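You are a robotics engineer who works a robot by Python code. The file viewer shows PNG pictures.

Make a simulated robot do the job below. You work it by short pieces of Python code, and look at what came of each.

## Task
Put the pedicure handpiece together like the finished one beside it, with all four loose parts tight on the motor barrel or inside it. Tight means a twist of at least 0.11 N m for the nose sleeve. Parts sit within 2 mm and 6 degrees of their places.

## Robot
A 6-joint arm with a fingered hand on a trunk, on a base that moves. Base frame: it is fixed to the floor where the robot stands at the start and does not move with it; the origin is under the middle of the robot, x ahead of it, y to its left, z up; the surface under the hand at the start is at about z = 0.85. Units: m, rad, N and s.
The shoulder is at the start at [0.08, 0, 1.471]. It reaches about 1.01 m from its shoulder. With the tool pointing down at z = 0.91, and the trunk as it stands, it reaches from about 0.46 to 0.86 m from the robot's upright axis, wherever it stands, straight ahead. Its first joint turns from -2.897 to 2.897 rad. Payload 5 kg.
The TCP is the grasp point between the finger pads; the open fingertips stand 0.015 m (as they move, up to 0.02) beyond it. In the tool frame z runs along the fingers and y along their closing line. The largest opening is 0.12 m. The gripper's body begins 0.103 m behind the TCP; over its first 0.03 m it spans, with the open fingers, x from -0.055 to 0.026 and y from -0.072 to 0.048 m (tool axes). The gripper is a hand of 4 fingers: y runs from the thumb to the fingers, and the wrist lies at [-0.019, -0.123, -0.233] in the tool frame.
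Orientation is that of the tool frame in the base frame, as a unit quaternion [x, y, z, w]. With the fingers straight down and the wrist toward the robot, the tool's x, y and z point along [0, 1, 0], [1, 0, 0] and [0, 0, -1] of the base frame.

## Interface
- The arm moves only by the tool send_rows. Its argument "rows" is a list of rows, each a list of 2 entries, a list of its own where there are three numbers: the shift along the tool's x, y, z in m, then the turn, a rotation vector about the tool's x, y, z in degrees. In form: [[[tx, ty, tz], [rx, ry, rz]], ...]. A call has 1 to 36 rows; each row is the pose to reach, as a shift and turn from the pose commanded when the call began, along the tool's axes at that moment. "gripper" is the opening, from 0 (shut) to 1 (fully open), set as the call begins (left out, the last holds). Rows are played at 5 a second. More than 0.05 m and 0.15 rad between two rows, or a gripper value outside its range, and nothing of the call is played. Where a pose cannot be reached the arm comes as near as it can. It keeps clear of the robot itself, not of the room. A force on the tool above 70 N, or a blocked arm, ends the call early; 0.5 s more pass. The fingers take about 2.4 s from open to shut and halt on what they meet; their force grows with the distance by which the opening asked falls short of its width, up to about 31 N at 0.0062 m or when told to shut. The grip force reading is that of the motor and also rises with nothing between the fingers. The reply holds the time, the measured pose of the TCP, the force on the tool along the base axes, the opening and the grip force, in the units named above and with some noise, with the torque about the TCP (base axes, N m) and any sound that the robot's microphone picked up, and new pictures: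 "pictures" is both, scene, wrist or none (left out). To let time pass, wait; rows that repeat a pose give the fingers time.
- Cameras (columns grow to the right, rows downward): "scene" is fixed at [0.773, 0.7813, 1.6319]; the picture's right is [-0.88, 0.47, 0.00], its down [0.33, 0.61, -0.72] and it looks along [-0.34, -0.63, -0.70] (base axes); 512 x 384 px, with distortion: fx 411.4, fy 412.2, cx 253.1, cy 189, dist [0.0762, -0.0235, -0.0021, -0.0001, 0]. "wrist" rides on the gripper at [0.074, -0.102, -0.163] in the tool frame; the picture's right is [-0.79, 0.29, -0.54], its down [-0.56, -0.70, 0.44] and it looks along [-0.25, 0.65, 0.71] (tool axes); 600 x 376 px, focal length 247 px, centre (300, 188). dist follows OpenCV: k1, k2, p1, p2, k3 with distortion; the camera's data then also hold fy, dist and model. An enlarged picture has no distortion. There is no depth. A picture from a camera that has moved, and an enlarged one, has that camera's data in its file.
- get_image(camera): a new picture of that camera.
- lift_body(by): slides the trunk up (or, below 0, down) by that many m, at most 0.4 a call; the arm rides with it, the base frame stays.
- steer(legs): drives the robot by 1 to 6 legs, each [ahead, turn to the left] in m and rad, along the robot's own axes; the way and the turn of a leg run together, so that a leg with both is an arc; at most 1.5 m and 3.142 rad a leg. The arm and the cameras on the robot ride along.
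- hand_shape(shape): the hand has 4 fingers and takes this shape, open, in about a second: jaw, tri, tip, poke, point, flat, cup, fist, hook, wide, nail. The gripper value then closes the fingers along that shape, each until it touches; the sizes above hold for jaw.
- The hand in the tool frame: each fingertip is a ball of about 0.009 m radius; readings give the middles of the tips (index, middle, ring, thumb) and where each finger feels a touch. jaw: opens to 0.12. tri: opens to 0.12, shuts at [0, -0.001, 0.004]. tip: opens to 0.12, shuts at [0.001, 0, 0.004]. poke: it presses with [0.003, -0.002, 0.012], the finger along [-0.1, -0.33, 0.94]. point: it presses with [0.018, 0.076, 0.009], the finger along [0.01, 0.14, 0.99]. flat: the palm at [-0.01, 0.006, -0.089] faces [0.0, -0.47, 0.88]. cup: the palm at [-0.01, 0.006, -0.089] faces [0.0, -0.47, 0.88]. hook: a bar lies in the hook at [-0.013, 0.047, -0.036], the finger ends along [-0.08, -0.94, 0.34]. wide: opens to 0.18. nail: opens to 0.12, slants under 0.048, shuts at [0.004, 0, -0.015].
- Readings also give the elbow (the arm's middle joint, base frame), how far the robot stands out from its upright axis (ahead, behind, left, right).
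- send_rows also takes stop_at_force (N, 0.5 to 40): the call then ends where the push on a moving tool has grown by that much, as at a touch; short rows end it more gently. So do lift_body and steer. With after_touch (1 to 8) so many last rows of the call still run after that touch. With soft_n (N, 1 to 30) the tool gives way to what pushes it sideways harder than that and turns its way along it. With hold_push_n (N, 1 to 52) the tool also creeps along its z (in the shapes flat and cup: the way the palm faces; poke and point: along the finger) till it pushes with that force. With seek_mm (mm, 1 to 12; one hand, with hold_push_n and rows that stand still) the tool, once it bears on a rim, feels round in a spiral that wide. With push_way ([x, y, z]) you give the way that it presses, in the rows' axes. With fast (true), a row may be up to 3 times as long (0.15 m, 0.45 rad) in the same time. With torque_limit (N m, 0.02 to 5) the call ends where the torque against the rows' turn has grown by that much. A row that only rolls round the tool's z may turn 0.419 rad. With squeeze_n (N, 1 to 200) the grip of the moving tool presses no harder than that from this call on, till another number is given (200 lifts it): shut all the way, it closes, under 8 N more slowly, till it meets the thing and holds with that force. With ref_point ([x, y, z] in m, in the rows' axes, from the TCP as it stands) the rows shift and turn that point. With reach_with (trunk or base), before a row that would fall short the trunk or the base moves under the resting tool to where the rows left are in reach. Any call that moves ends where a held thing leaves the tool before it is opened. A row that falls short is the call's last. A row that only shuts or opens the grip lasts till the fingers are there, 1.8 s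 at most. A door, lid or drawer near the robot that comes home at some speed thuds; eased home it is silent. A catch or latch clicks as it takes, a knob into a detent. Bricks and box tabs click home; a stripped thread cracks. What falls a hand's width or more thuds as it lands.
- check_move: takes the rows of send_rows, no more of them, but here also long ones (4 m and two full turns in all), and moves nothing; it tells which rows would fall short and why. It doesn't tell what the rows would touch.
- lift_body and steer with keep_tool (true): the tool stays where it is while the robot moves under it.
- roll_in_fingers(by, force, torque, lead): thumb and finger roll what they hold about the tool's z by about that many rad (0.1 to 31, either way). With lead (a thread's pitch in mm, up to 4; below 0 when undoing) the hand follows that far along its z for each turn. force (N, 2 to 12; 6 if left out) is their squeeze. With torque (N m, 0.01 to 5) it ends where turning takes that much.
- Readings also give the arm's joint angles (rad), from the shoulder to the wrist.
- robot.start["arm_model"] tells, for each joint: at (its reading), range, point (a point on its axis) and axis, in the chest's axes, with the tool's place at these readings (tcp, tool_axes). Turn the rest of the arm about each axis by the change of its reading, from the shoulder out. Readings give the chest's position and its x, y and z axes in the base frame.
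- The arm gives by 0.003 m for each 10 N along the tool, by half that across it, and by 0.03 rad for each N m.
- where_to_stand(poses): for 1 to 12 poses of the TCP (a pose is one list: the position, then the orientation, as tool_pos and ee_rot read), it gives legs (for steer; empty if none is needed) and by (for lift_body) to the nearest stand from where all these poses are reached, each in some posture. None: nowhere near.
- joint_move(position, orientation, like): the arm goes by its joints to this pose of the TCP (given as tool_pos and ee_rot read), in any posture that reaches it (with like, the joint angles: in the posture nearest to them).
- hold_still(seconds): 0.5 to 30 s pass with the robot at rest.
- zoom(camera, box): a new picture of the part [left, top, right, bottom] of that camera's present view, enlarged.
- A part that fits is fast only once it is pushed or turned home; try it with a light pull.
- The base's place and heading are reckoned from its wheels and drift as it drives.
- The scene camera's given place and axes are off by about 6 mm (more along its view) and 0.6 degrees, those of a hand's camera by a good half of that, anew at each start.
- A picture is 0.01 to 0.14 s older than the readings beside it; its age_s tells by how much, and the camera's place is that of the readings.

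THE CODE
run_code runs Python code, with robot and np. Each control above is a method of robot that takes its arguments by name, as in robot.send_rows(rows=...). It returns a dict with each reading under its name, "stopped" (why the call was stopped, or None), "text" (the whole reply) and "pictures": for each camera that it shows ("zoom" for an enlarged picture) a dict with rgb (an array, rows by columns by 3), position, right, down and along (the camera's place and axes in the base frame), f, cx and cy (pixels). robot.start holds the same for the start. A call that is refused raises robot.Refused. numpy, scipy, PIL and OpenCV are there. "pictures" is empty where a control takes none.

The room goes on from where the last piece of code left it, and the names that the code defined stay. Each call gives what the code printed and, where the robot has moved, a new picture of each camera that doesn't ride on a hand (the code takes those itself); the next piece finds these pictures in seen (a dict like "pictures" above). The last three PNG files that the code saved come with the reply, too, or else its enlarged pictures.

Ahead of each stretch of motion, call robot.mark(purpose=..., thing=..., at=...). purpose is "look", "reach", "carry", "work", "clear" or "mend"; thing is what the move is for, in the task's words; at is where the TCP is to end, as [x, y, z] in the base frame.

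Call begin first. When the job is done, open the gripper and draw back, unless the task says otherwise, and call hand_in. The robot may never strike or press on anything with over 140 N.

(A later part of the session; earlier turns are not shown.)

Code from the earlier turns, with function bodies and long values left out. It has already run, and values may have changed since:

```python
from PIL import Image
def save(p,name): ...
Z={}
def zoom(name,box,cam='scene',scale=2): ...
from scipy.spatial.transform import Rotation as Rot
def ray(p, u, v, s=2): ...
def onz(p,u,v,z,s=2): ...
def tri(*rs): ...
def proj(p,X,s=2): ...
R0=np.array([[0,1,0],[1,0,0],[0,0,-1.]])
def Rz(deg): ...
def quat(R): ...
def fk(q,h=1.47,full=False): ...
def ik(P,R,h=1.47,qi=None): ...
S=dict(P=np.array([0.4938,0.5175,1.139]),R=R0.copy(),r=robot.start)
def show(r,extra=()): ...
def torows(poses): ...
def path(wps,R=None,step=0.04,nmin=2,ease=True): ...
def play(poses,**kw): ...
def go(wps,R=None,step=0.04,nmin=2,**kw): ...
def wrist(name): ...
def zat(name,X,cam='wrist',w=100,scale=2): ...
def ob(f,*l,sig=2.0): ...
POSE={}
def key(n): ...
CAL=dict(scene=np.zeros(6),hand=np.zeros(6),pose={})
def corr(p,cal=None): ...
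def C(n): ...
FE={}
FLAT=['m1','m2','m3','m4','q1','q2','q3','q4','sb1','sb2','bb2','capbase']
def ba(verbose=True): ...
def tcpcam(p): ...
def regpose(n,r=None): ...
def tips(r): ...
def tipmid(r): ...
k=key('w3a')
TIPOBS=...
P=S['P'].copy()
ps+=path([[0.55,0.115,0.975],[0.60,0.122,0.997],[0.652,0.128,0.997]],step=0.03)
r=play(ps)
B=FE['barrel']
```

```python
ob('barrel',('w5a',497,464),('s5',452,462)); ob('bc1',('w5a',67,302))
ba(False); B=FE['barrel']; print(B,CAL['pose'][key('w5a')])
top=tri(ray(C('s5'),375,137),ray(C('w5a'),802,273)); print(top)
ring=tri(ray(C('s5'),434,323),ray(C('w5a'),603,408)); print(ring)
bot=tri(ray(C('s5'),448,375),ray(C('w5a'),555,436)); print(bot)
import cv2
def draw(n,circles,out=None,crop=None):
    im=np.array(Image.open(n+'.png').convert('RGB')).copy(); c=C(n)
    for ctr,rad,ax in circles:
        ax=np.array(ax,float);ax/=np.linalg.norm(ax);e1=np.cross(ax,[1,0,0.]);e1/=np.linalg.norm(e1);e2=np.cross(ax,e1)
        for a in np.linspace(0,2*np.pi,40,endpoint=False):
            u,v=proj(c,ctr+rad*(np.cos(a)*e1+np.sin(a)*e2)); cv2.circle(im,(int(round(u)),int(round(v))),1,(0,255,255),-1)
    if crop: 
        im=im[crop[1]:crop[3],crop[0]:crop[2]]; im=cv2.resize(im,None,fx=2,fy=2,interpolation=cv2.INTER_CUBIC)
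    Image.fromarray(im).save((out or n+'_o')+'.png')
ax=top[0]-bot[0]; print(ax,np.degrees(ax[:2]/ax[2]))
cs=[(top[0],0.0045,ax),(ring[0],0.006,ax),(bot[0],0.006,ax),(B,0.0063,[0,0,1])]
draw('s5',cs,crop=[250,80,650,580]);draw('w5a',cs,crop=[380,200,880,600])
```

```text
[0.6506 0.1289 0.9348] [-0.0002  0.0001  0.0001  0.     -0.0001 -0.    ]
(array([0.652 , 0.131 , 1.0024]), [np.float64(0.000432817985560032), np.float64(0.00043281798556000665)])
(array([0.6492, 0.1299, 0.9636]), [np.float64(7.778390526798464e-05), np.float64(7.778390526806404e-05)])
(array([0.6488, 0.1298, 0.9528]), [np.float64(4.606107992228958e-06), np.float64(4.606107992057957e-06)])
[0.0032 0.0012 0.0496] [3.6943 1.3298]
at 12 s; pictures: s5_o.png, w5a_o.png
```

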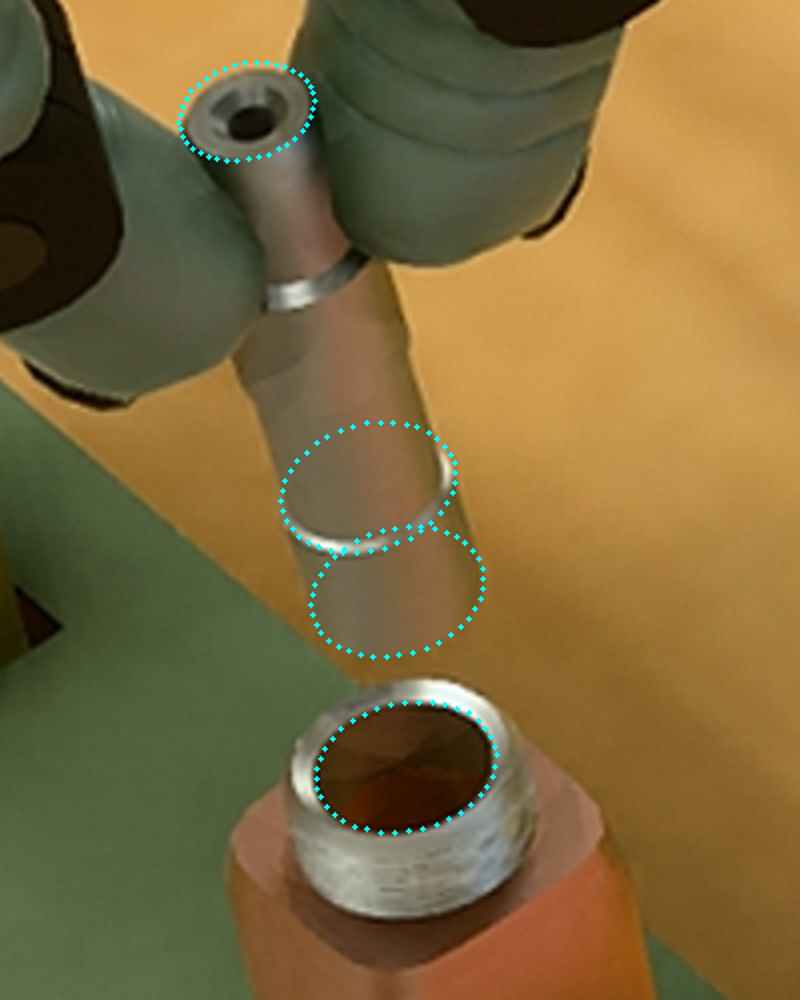

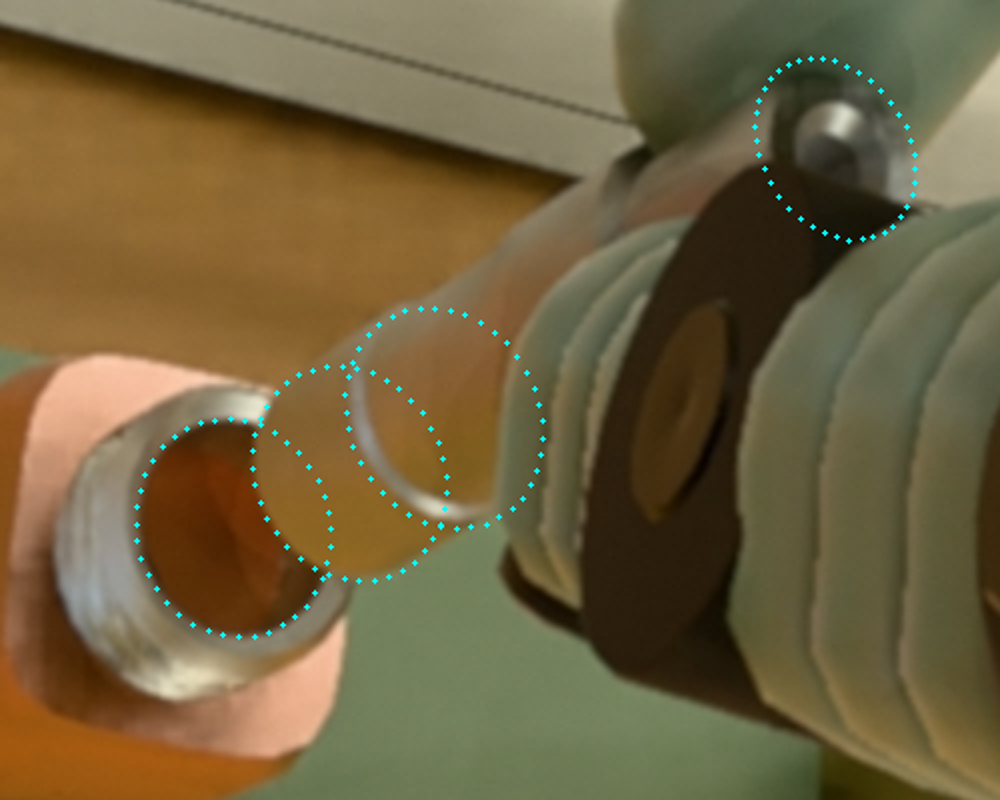

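```python
def align(ax):
    ax=np.array(ax,float)/np.linalg.norm(ax); c=np.cross(ax,[0,0,1.]); 
    return Rot.from_rotvec(c/np.linalg.norm(c)*np.arcsin(np.linalg.norm(c))).as_matrix()
Pt=POSE[key('w5a')][0]
Ra=align(ax); off=bot[0]-Pt
newP=B+[0,0,0.005]-Ra@off
print(newP-Pt)
r=go([S['P']+newP-Pt],R=Ra@S['R'],step=0.005)
zat('w6a',B+[0,0,0.02],w=120); regpose('w6a'); print(POSE[key('w6a')][0],newP)
zat('s6',B+[0,0,0.022],cam='scene',w=64)
```

```text
[-0.0011 -0.002  -0.0131]
t 13.2 pos [0.6508, 0.125, 0.986] cmd [0.6509 0.126  0.9839] rot [ 1.135  -3.405   0.0811] F [0.8, -0.4, -1.0] T [-0.02, 0.0, 0.0] open 0.0046 gf 14.2 stopped None
    fingertips: [[0.0018, 0.0108, 0.005], [-0.0112, -0.0024, -0.0695], [-0.0334, -0.0047, -0.078], [0.0009, -0.0106, 0.0034]]
    touch: [[0.0013, 0.0052, 0.0051], -, -, [0.0013, -0.0042, 0.005]]
    joints allow a turn about the tool's z of: [1.047, -1.571]
w6a 1236.0 410.0 -119.5 (376, 600, 3)
[0.6503 0.1247 0.983 ] [0.6487 0.127  0.9848]
s6 3303.1 967.7 31.7 (384, 512, 3)
at 13 s; pictures: scene, w6a.png, s6.png
```

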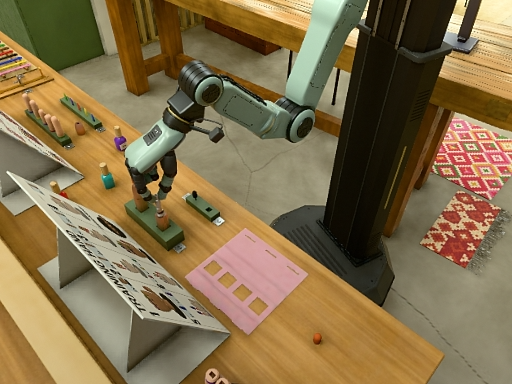

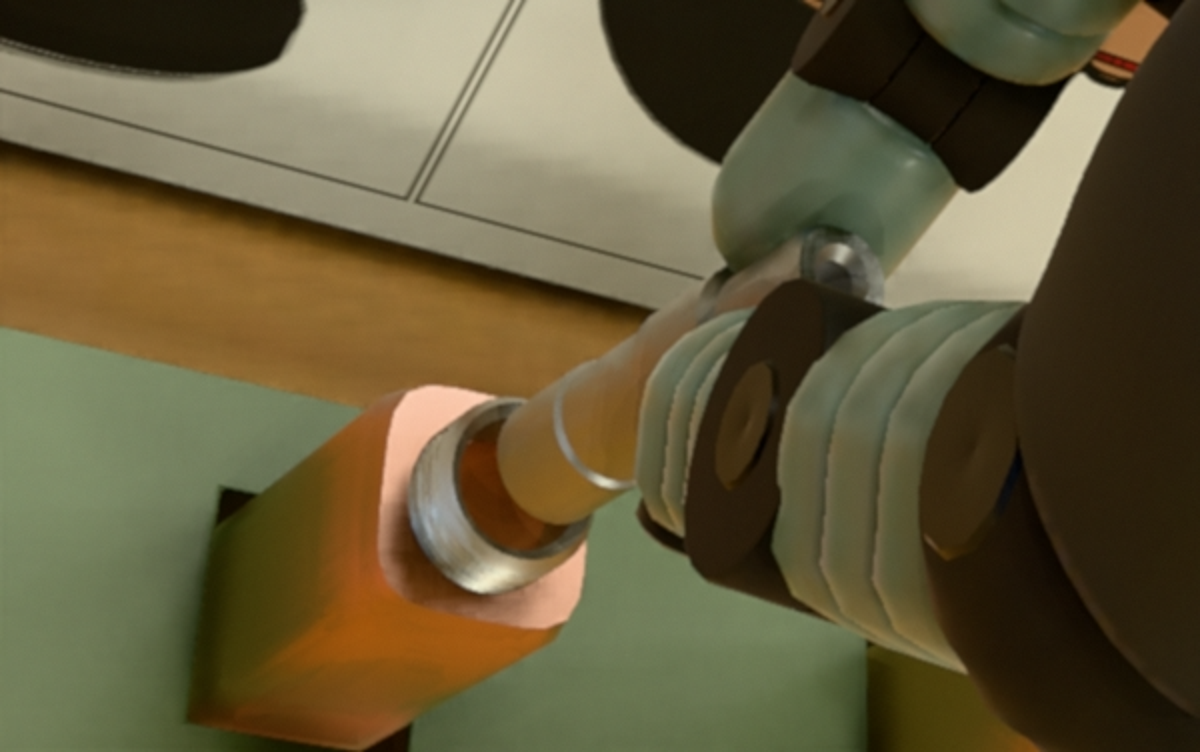

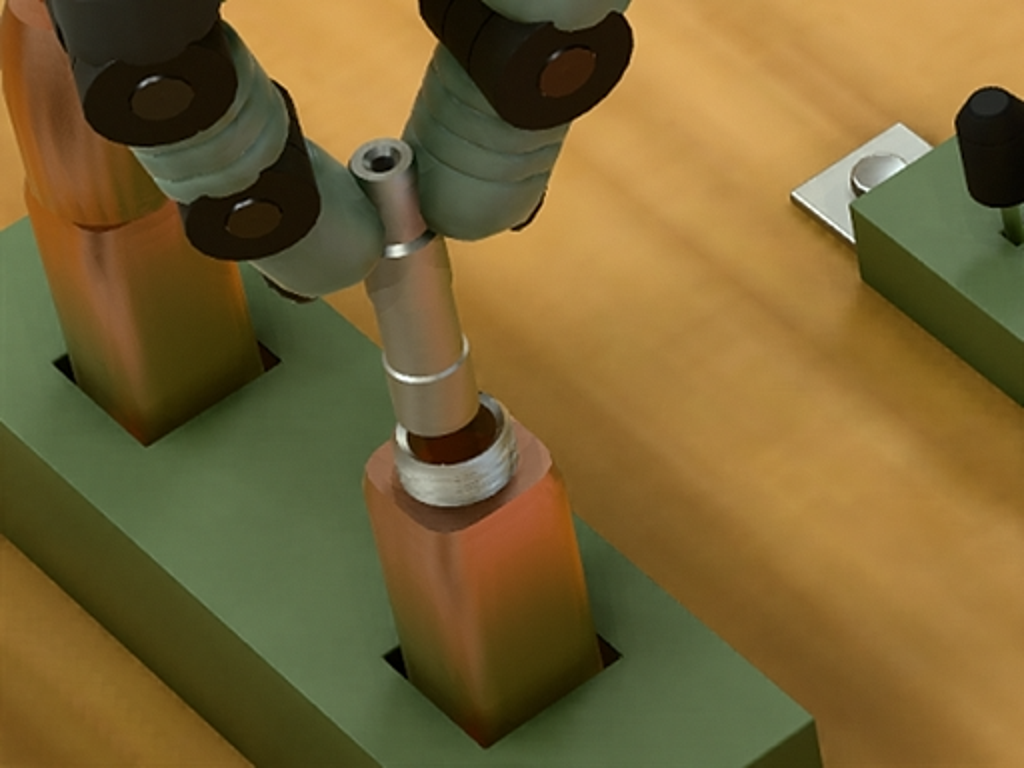

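```python
def pin(n,X,u,v):
    # camera n shifted so that the known point X falls on (u,v)
    c=C(n); o,d=ray(c,u,v); e=(X-o)-d*((X-o)@d); c['position']=c['position']+e; return c,e
cw,e=pin('w6a',B,522,486); print(e); cs_,e=pin('s6',B,452,430); print(e)
top=tri(ray(cs_,381,160),ray(cw,841,273)); print(top)
ring=tri(ray(cs_,426,350),ray(cw,610,429)); print(ring)
bot=tri(ray(cs_,436,403),ray(cw,553,464)); print(bot, bot[0]-B)
```

```text
[0.0007 0.0011 0.    ]
[-0.0001  0.     -0.    ]
(array([0.6519, 0.1282, 0.9889]), [np.float64(6.392124207295635e-05), np.float64(6.392124207289908e-05)])
(array([0.6515, 0.1281, 0.9508]), [np.float64(0.00023285080173605008), np.float64(0.00023285080173604238)])
(array([0.6516, 0.1282, 0.94  ]), [np.float64(0.0003564942395693817), np.float64(0.0003564942395693955)]) [ 0.001  -0.0006  0.0052]
at 13 s; pictures: none, as the robot has not moved
```

```python
P=S['P']+[-0.0008,0.0006,0]
ps=[(P+[0,0,-z],S['R']) for z in np.r_[0.001,0.003,0.005,0.007,np.arange(0.010,0.0381,0.004)]]
r=play(ps,stop_at_force=5)
zat('w7a',B+[0,0,0.01],w=120); print(tcpcam(Z['w7a'])[0])
zat('s7',B+[0,0,0.015],cam='scene',w=64)
```

```text
t 16.1 pos [0.6503, 0.1258, 0.9568] cmd [0.6503 0.1258 0.9568] rot [ 1.216  -3.648   0.0811] F [0.5, -0.2, 1.1] T [-0.01, -0.02, 0.01] open 0.0047 gf 14.6 stopped stopped in row 12: the force on the tool changed by as much as was asked; the commanded pose now lies on the row's line, as far along as the tool got
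    fingertips: [[0.0018, 0.0108, 0.005], [-0.0112, -0.0024, -0.0695], [-0.0334, -0.0047, -0.078], [0.0009, -0.0106, 0.0034]]
    touch: [[0.0023, 0.0059, 0.0049], -, -, [0.0009, -0.0037, 0.0056]]
    joints allow a turn about the tool's z of: [1.222, -1.745]
    stopped in row 12: the force on the tool changed by as much as was asked; the commanded pose now lies on the row's line, as far along as the tool got
w7a 1236.0 355.0 -84.5 (376, 600, 3)
[0.6498 0.1257 0.9556]
s7 3303.1 959.9 15.5 (384, 512, 3)
at 16 s; pictures: scene, w7a.png, s7.png
```

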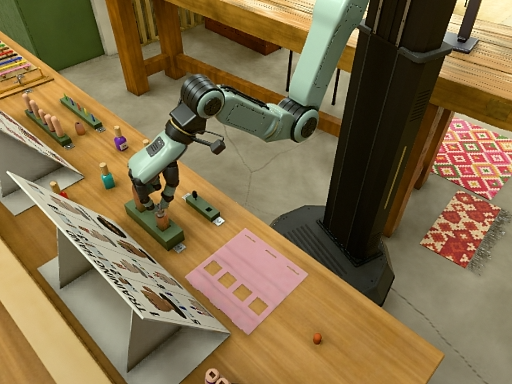

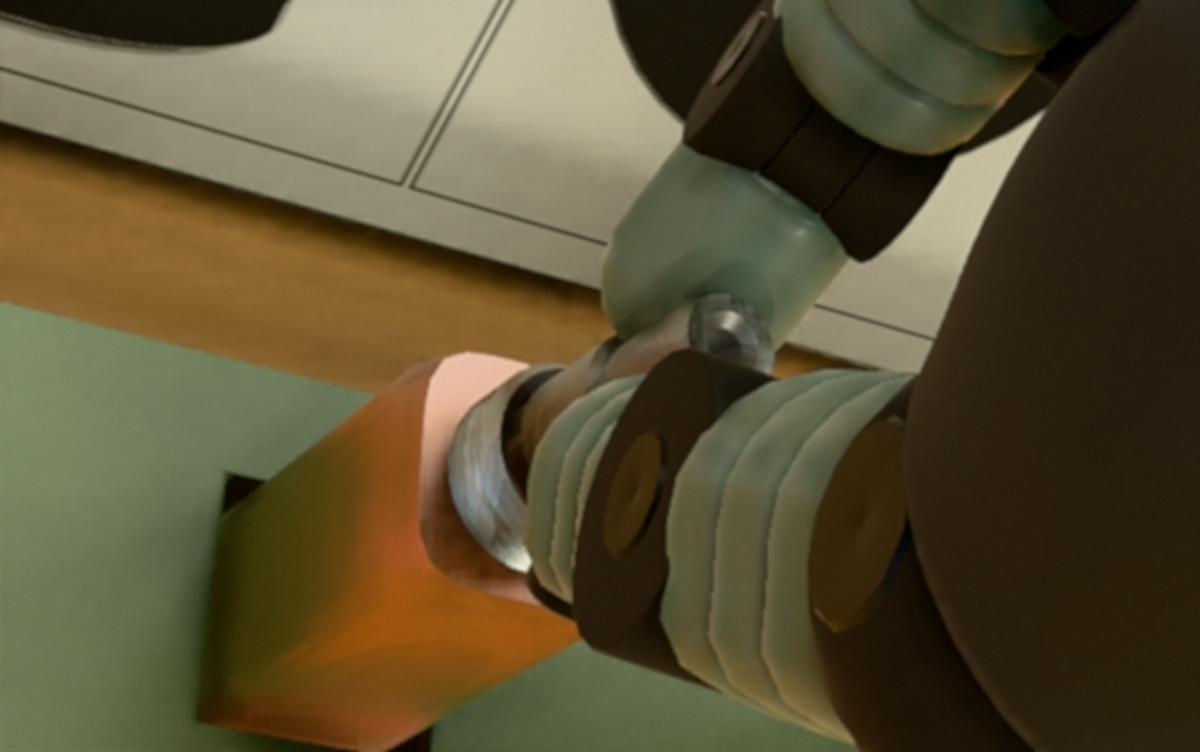

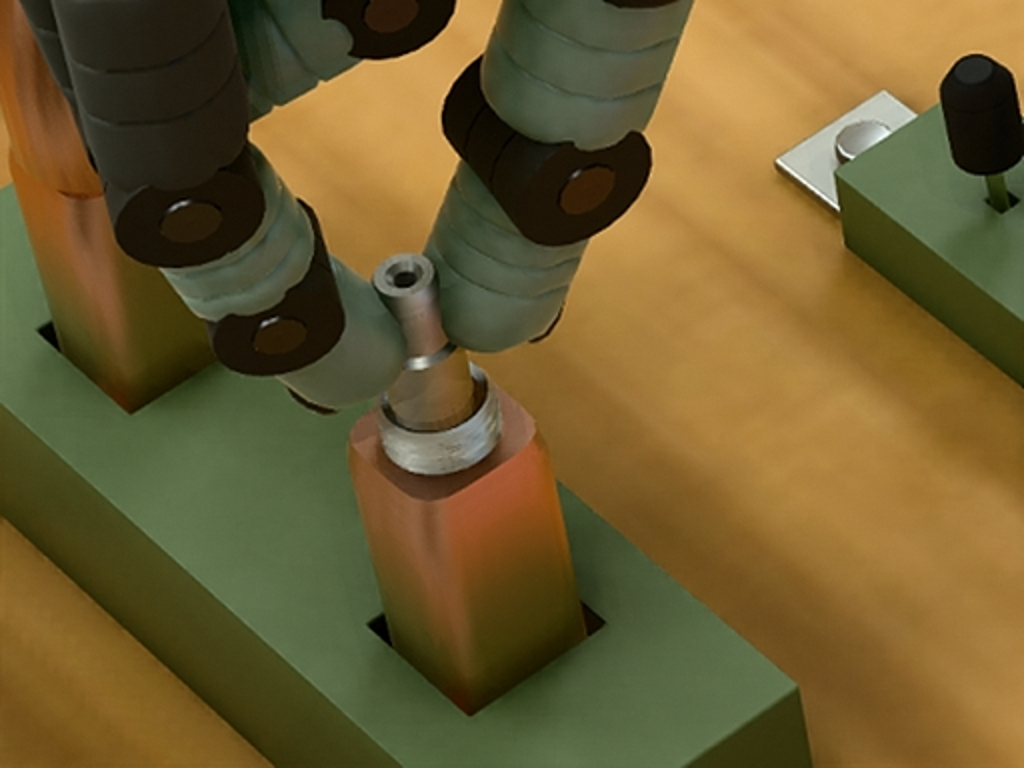

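```python
robot.mark(purpose='work',thing='spindle',at=[0.650,0.126,0.954])
def down(): return (S['R'].T@np.array([0,0,-1.])).tolist()
r=play([(S['P'],S['R'])]*8,hold_push_n=15,push_way=down())
zat('s8',B+[0,0,0.015],cam='scene',w=64)
zat('w8a',B+[0,0,0.01],w=120); print(tcpcam(Z['w8a'])[0])
```

```text
t 17.9 pos [0.6499, 0.1261, 0.9562] cmd [0.6499 0.1261 0.9562] rot [ 1.378  -3.972   0.0811] F [-1.5, 0.3, 14.5] T [0.03, 0.01, 0.02] open 0.0049 gf 14.7 stopped None
    mean force: [-0.46, -0.17, 12.47]
    fingertips: [[0.0018, 0.0108, 0.005], [-0.0112, -0.0024, -0.0695], [-0.0334, -0.0047, -0.078], [0.0009, -0.0106, 0.0034]]
    touch: [[0.002, 0.0071, 0.0067], -, -, [0.0006, -0.0054, 0.0058]]
    joints allow a turn about the tool's z of: [1.222, -1.745]
s8 3303.1 959.9 15.5 (384, 512, 3)
w8a 1236.0 350.0 -84.5 (376, 600, 3)
[0.65   0.1259 0.9547]
at 18 s; pictures: scene, s8.png, w8a.png
```

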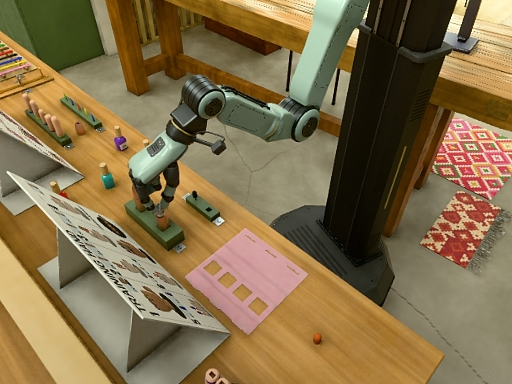

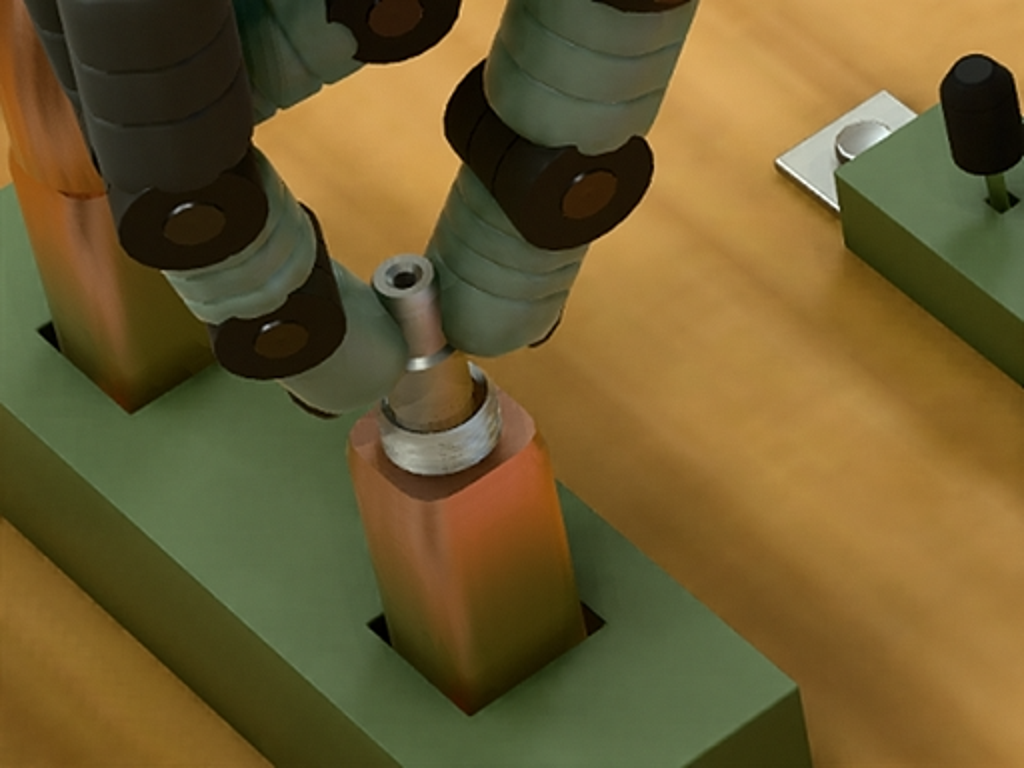

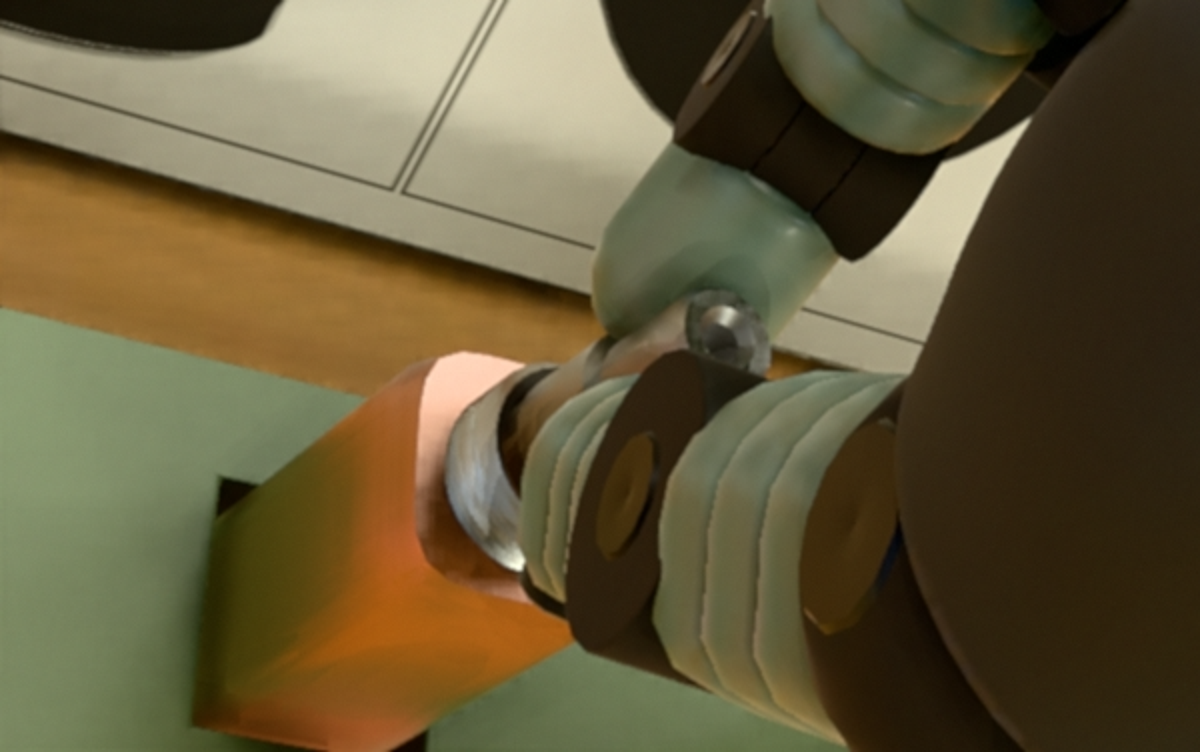

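```python
S['P']=S['P']+[0,0,-0.0044]
P=S['P'].copy()
r=play([(P+[0,0,z],S['R']) for z in (0.002,0.004,0.0055,0.0065,0.0065,0.0065)])
zat('s9',B+[0,0,0.015],cam='scene',w=64)
```

```text
t 19.2 pos [0.6497, 0.1258, 0.9563] cmd [0.6499 0.1261 0.9583] rot [ 1.297  -3.891   0.0811] F [0.4, -0.1, 3.2] T [0.01, 0.0, 0.0] open 0.0049 gf 14.6 stopped None
    mean force: [0.7, 0.48, 4.34]
    fingertips: [[0.0018, 0.0108, 0.005], [-0.0112, -0.0024, -0.0695], [-0.0334, -0.0047, -0.078], [0.0009, -0.0106, 0.0034]]
    touch: [[0.0021, 0.0057, 0.0067], -, -, [0.0015, -0.0039, 0.0053]]
    joints allow a turn about the tool's z of: [1.222, -1.745]
s9 3303.1 959.9 15.5 (384, 512, 3)
at 19 s; pictures: scene, s9.png
```

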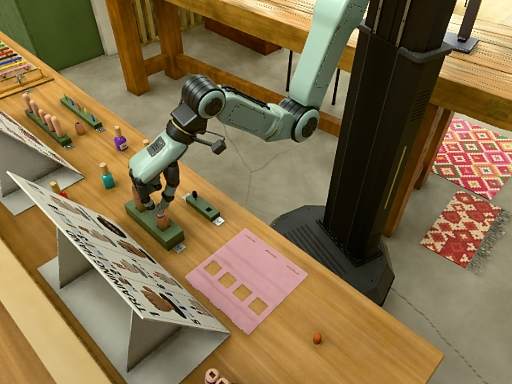

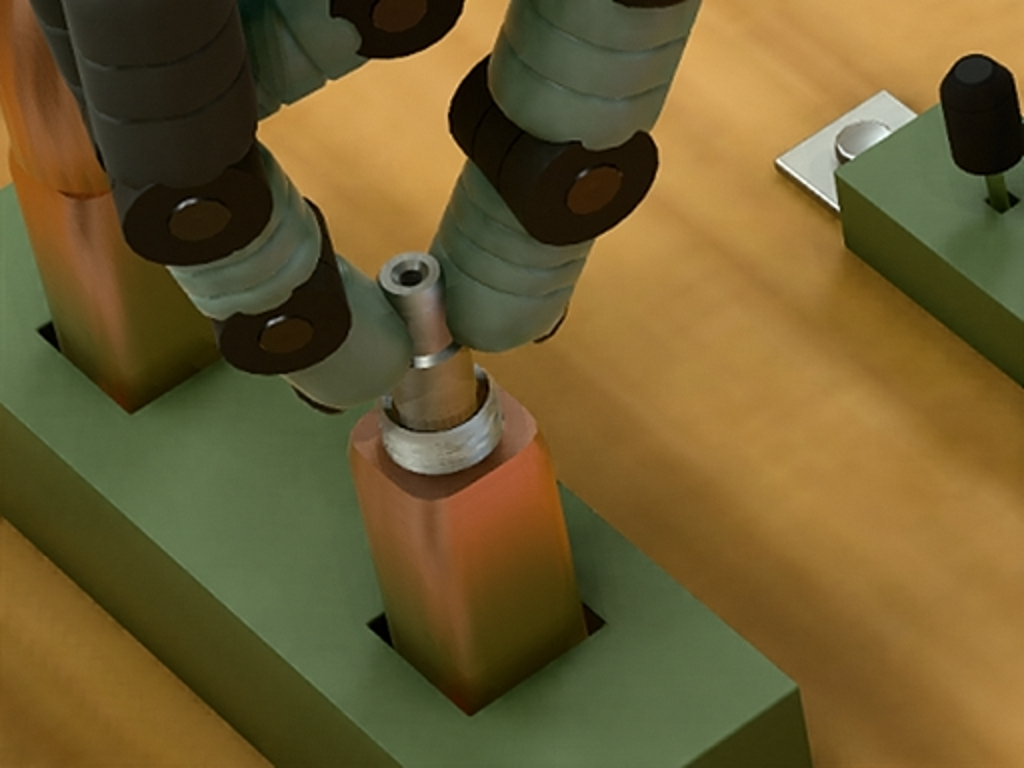

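```python
im=Image.fromarray(Z['a']['rgb'].astype('uint8')).crop((125,25,205,135)).resize((800,1100),Image.LANCZOS); im.save('a_big.png')
print(Z['w8a']['rgb'].shape)
cs_=C('s9'); 
def heightat(c,xy,u,v):
    o,d=ray(c,u,v); t=((np.array(xy)-o[:2])@d[:2])/(d[:2]@d[:2]); X=o+t*d; return X
print(heightat(cs_,B[:2],408,274))
N=FE['nose']; print(N)
ca=C('a')
for nm,(u,v) in dict(nose=(333,209),capbot=(324,169),captopball=(307,113),seam=(372,352)).items(): print(nm,heightat(ca,N[:2],u,v))
cc=C('c'); sb=onz(cc,497,441,0.85); print(sb,heightat(cc,sb[:2],444,294))
```

```text
(376, 600, 3)
[0.6508 0.1288 0.9602]
[0.6763 0.0484 0.9651]
nose [0.6763 0.0485 0.965 ]
capbot [0.676  0.0485 0.9748]
captopball [0.6764 0.0484 0.9885]
seam [0.676  0.0485 0.9282]
[ 0.7384 -0.3831  0.85  ] [ 0.7388 -0.3831  0.8846]
at 19 s; pictures: a_big.png
```

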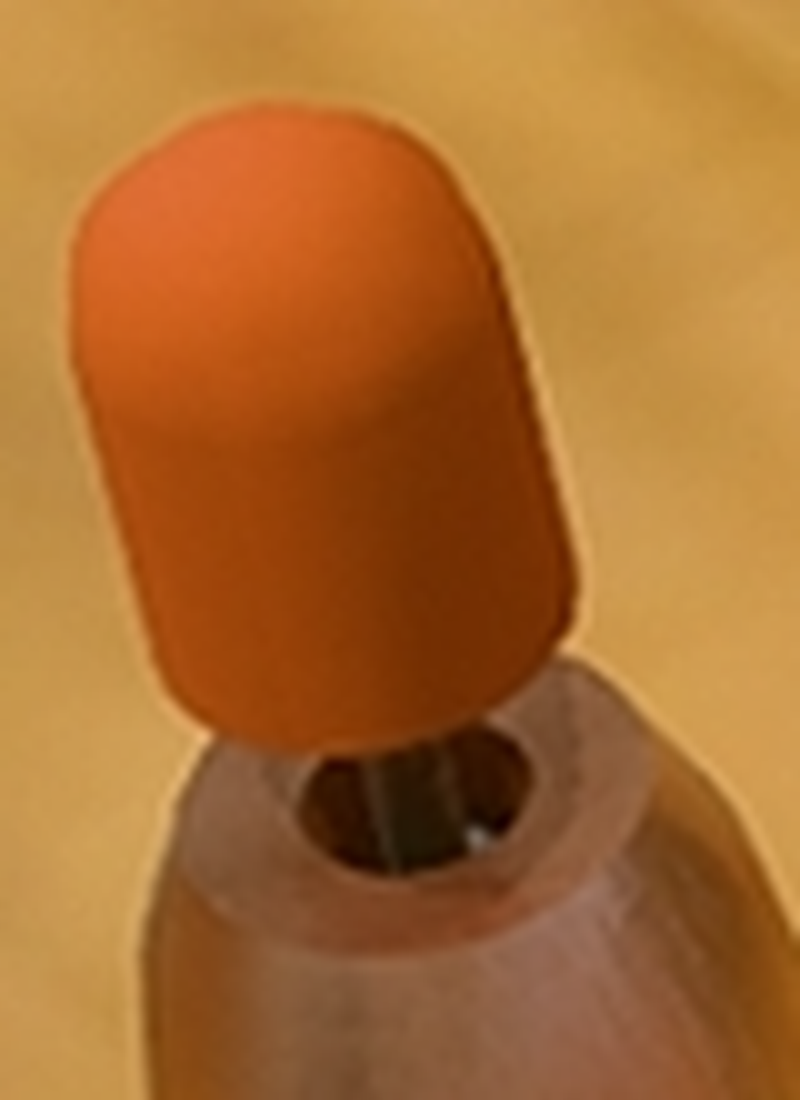

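```python
SL=np.array([0.7384,-0.3831,0.85])
fb=onz(cc,187,497,0.868); print('finger base',fb,heightat(cc,fb[:2],75,200))
bb=onz(cc,697,255,0.866); print('blue',bb,heightat(cc,bb[:2],667,147))
print('stand corners',onz(cc,213,672,0.85),onz(cc,354,606,0.85),onz(cc,717,395,0.85),onz(cc,830,338,0.85))
print(heightat(cc,onz(cc,354,606,0.85)[:2],326,522))
ch=C('h')
for nm,(u,v,u2,v2) in dict(teal=(356,165,337,104),yellow=(479,96,467,34),purple=(395,53,380,0),red=(218,215,190,162)).items():
    b=onz(ch,u,v,0.85); print(nm,b,heightat(ch,b[:2],u2,v2))
for yaw in (-35,-25,-15,-5):
    q,e=ik(np.array([0.7384,-0.3831,0.868]),Rz(yaw)@R0,1.374); print(yaw,q,e)
    q,e=ik(np.array([0.7384,-0.3831,0.98]),Rz(yaw)@R0,1.374); print(yaw,q,e)
    Rr=Rz(yaw)@R0; print('  finger in tool',Rr.T@(fb-SL),' blue',Rr.T@(bb-SL))
```

```text
finger base [ 0.7941 -0.3651  0.868 ] [ 0.7936 -0.3652  0.9344]
blue [ 0.6914 -0.4029  0.866 ] [ 0.6907 -0.4028  0.891 ]
stand corners [ 0.8003 -0.3346  0.85  ] [ 0.7732 -0.3428  0.85  ] [ 0.6973 -0.3784  0.85  ] [ 0.6731 -0.3871  0.85  ]
[ 0.7727 -0.3428  0.8695]
teal [ 0.723  -0.1148  0.85  ] [ 0.7224 -0.1148  0.9215]
yellow [ 0.596  -0.1553  0.85  ] [ 0.5947 -0.155   0.9233]
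purple [ 0.6483 -0.2568  0.85  ] [ 0.6489 -0.2569  0.914 ]
red [ 0.8431 -0.1079  0.85  ] [ 0.8461 -0.1076  0.914 ]
-35 [ 0.5408  0.7134  0.      0.9982 -0.0484 -1.0676  0.079 ] 5.0013712144212743e-11
-35 [ 0.5408  0.7717  0.      1.2204 -0.0435 -1.3478  0.0653] 1.4760971936246833e-13
  finger in tool [ 0.0467  0.0353 -0.018 ]  blue [-0.0432 -0.0272 -0.016 ]
-25 [ 0.5742  0.7277  0.      0.9714  0.0947 -1.06   -0.157 ] 5.859754524287256e-10
-25 [ 0.5741  0.7831  0.      1.1981  0.0847 -1.3409 -0.1299] 1.6547554465354066e-12
  finger in tool [ 0.0398  0.0429 -0.018 ]  blue [-0.0378 -0.0343 -0.016 ]
-15 [ 0.6051  0.7584  0.      0.9136  0.2332 -1.0666 -0.3927] 9.844942048718132e-09
-15 [ 0.6051  0.8071  0.      1.151   0.2091 -1.3458 -0.3257] 2.870686175271599e-11
  finger in tool [ 0.0318  0.0492 -0.018 ]  blue [-0.0313 -0.0403 -0.016 ]
-5 [ 0.6324  0.8074  0.      0.8195  0.3609 -1.0827 -0.6265] 9.742647008139678e-13
-5 [ 0.6324  0.844   0.      1.0778  0.3245 -1.3607 -0.5213] 5.465968667253865e-10
  finger in tool [ 0.0227  0.0539 -0.018 ]  blue [-0.0238 -0.0451 -0.016 ]
at 19 s; pictures: none, as the robot has not moved
```

```python
def seq(prefix,wps,R=None,step=0.04):
    keep=(S['P'].copy(),S['R'].copy())
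    if prefix: S['P'],S['R']=prefix[-1]
    ps=list(prefix)+path(wps,R,step)
    S['P'],S['R']=keep
    return ps
robot.mark(purpose='clear',thing='spindle',at=[0.65,0.126,0.99])
P=S['P'].copy()
r=play([(P+[0,0,z],S['R']) for z in (0.0005,0.0015,0.006,0.016,0.032)],gripper=0.4)
zat('s10',B+[0,0,0.015],cam='scene',w=64)
robot.mark(purpose='reach',thing='nose sleeve',at=[0.738,-0.383,0.866])
RS=Rz(-33)@R0
ps=path([[0.648,0.11,1.025],[0.655,0.03,1.04],[0.69,-0.2,1.01],[0.728,-0.365,0.965],[0.738,-0.383,0.925]],R=RS,step=0.042)
print(len(ps),robot.check_move(rows=torows(ps))['text'])
r=play(ps)
zat('w11a',SL+[0,0,0.025],w=140); regpose('w11a'); print(POSE[key('w11a')][0])
zat('s11',SL+[0,0,0.03],cam='scene',w=64)
```

```text
t 22.9 pos [0.6486, 0.1265, 0.9885] cmd [0.6499 0.1261 0.9903] rot [ 1.216  -3.8101 -0.0811] F [0.9, -0.5, -0.1] T [-0.01, 0.03, 0.0] open 0.0493 gf 0.0 stopped None
    fingertips: [[0.0001, 0.0333, 0.0041], [-0.0114, -0.0058, -0.0558], [-0.0327, -0.009, -0.0654], [0.0007, -0.0346, 0.0032]]
    joints allow a turn about the tool's z of: [1.047, -1.571]
s10 3303.1 959.9 15.5 (384, 512, 3)
18 every row is in reach
fingertips at the last pose, as now bent (base frame): [[0.766, -0.401, 0.916], [0.729, -0.39, 0.977], [0.713, -0.406, 0.986], [0.71, -0.365, 0.918]]
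t 27.0 pos [0.7403, -0.3816, 0.9219] cmd [ 0.738 -0.383  0.925] rot [ -0.1643   0.1643 -33.0259] F [0.2, -0.2, -0.2] T [0.02, 0.01, 0.0] open 0.0493 gf 0.1 stopped None
    fingertips: [[-0.0002, 0.0344, 0.0053], [-0.0114, -0.0058, -0.0558], [-0.0327, -0.009, -0.0654], [0.0007, -0.0346, 0.0032]]
    joints allow a turn about the tool's z of: [1.222, -0.873]
w11a 1056.2 411.1 -106.8 (376, 600, 3)
[ 0.7403 -0.3816  0.9204]
s11 3314.4 1582.3 666.9 (384, 512, 3)
at 27 s; pictures: scene, s10.png, w11a.png, s11.png
```

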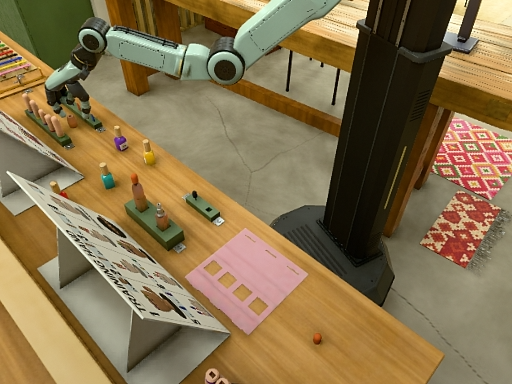

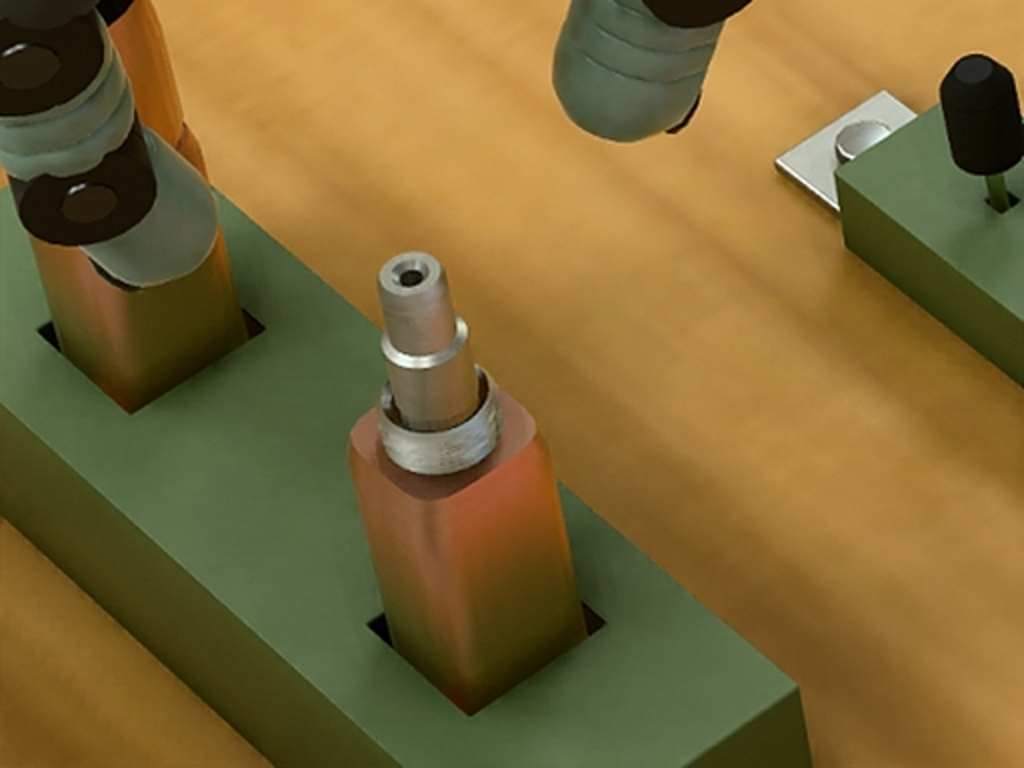

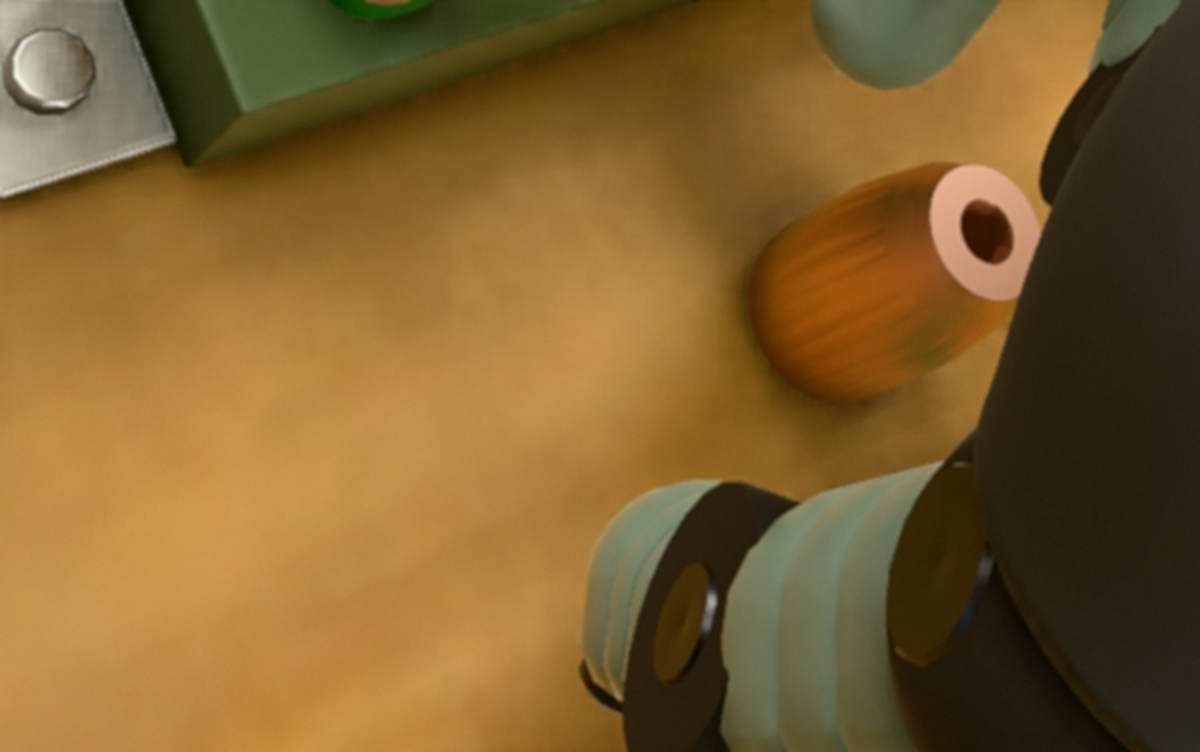

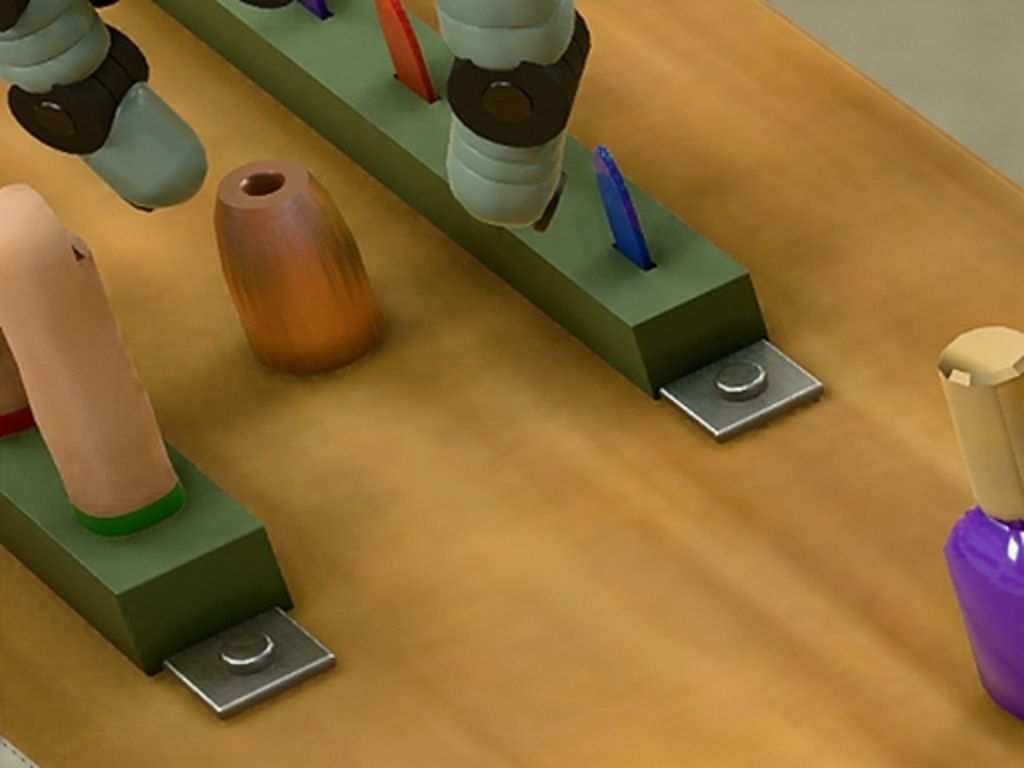

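```python
ob('fbolt',('s11',247,648),('w11a',52,68)); ob('fc',('s11',262,524),('w11a',243,111)); ob('fb',('s11',293,607),('w11a',188,166))
ob('sleeve',('s11',262,184),('w11a',987,232)); FLAT.append('fb')
k=key('w11a')
TIPOBS+=[('s11',158,162,5,[-0.0002,0.0344,0.0053],k),('s11',502,174,5,[0.0007,-0.0346,0.0032],k)]
ba()
zoom('s11b',[0,60,140,165]); wrist('w11')
```

```text
('spindle', 'w1a', array([ 0.0666, -5.8194]))
('tip', 's1', array([-1.7244, -0.2665]))
('tip', 's1', array([-3.2322,  5.6692]))
('tip', 'w1b', array([3.1757, 1.3061]))
('tip', 's2', array([7.3629, 3.1996]))
('tip', 's2', array([  3.7811, -11.068 ]))
('tip', 'w2a', array([1.9146, 9.9249]))
('tip', 's3', array([3.2133, 9.0516]))
('tip', 's3', array([ 0.3202, -0.7106]))
('tip', 'w3a', array([  0.8996, -24.4691]))
('tip', 's11', array([-2.5496,  1.4533]))
('tip', 's11', array([5.8153, 0.6441]))
cost 41.39359386164676 table 0.8503396997093927
scene [ 0.0007  0.0047 -0.0009  0.0067  0.0081  0.0008] hand [ 0.0029 -0.003   0.0028 -0.0006 -0.0023 -0.0017]
(np.float64(0.3925), np.float64(0.5906), np.float64(1.3027)) [ 0.0007  0.0003 -0.0014 -0.0002 -0.0001 -0.0002]
(np.float64(0.4077), np.float64(0.3426), np.float64(1.1797)) [-0.0001 -0.0004  0.0013  0.0005  0.0006  0.0008]
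(np.float64(0.4279), np.float64(0.1862), np.float64(1.0958)) [-0.      0.     -0.     -0.0003  0.     -0.0007]
(np.float64(0.4292), np.float64(0.1868), np.float64(1.064)) [ 0.     -0.0001 -0.0001 -0.     -0.0006  0.0002]
(np.float64(0.5494), np.float64(0.2026), np.float64(1.1616)) [-0.0002  0.0001  0.0001  0.0001 -0.0002  0.    ]
(np.float64(0.5394), np.float64(0.1951), np.float64(1.1412)) [ 0. -0.  0. -0.  0. -0.]
(np.float64(0.6964), np.float64(-0.2647), np.float64(1.0838)) [ 0.      0.0001  0.0001 -0.      0.0001  0.    ]
barrel [0.6506 0.1286 0.9346] [0.0004 0.0005 0.0007]
spindle [0.5299 0.1137 0.9057] [0.0004 0.0005 0.0007]
mandrel [0.5466 0.0664 0.8985] [0.0005 0.0008 0.0009]
sbolt [0.5188 0.1489 0.8553] [0.0005 0.0006 0.0008]
sc1 [0.5364 0.1415 0.8672] [0.0005 0.0005 0.0007]
sc2 [0.5085 0.1324 0.8673] [0.0005 0.0005 0.0007]
sc3 [0.5661 0.0477 0.868 ] [0.0005 0.0008 0.0009]
sc4 [0.5384 0.0381 0.8676] [0.0011 0.0028 0.0028]
sb1 [0.5362 0.1415 0.8503] [0.0005 0.0006 0.0007]
sb2 [0.5085 0.1325 0.8502] [0.0005 0.0006 0.0007]
bc2 [0.6147 0.1609 0.885 ] [0.0005 0.0005 0.0007]
bb2 [0.6147 0.161  0.8502] [0.0005 0.0006 0.0007]
bbolt [0.6344 0.1801 0.8549] [0.0006 0.0006 0.0008]
nose [0.6763 0.0481 0.9651] [0.0005 0.0013 0.0012]
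capbase [0.4778 0.5176 0.8501] [0.0008 0.0008 0.0008]
bc1 [0.6614 0.1759 0.8852] [0.0005 0.0006 0.0007]
fbolt [ 0.7836 -0.3286  0.8552] [0.0006 0.0008 0.0009]
fc [ 0.7735 -0.3447  0.8696] [0.0006 0.0008 0.001 ]
fb [ 0.7736 -0.3449  0.8501] [0.0006 0.0008 0.0008]
sleeve [ 0.752  -0.4304  0.8869] [0.0007 0.0014 0.0013]
s11b 1521.5 918.9 469.2 (384, 512, 3)
at 27 s; pictures: s11b.png, w11.png
```

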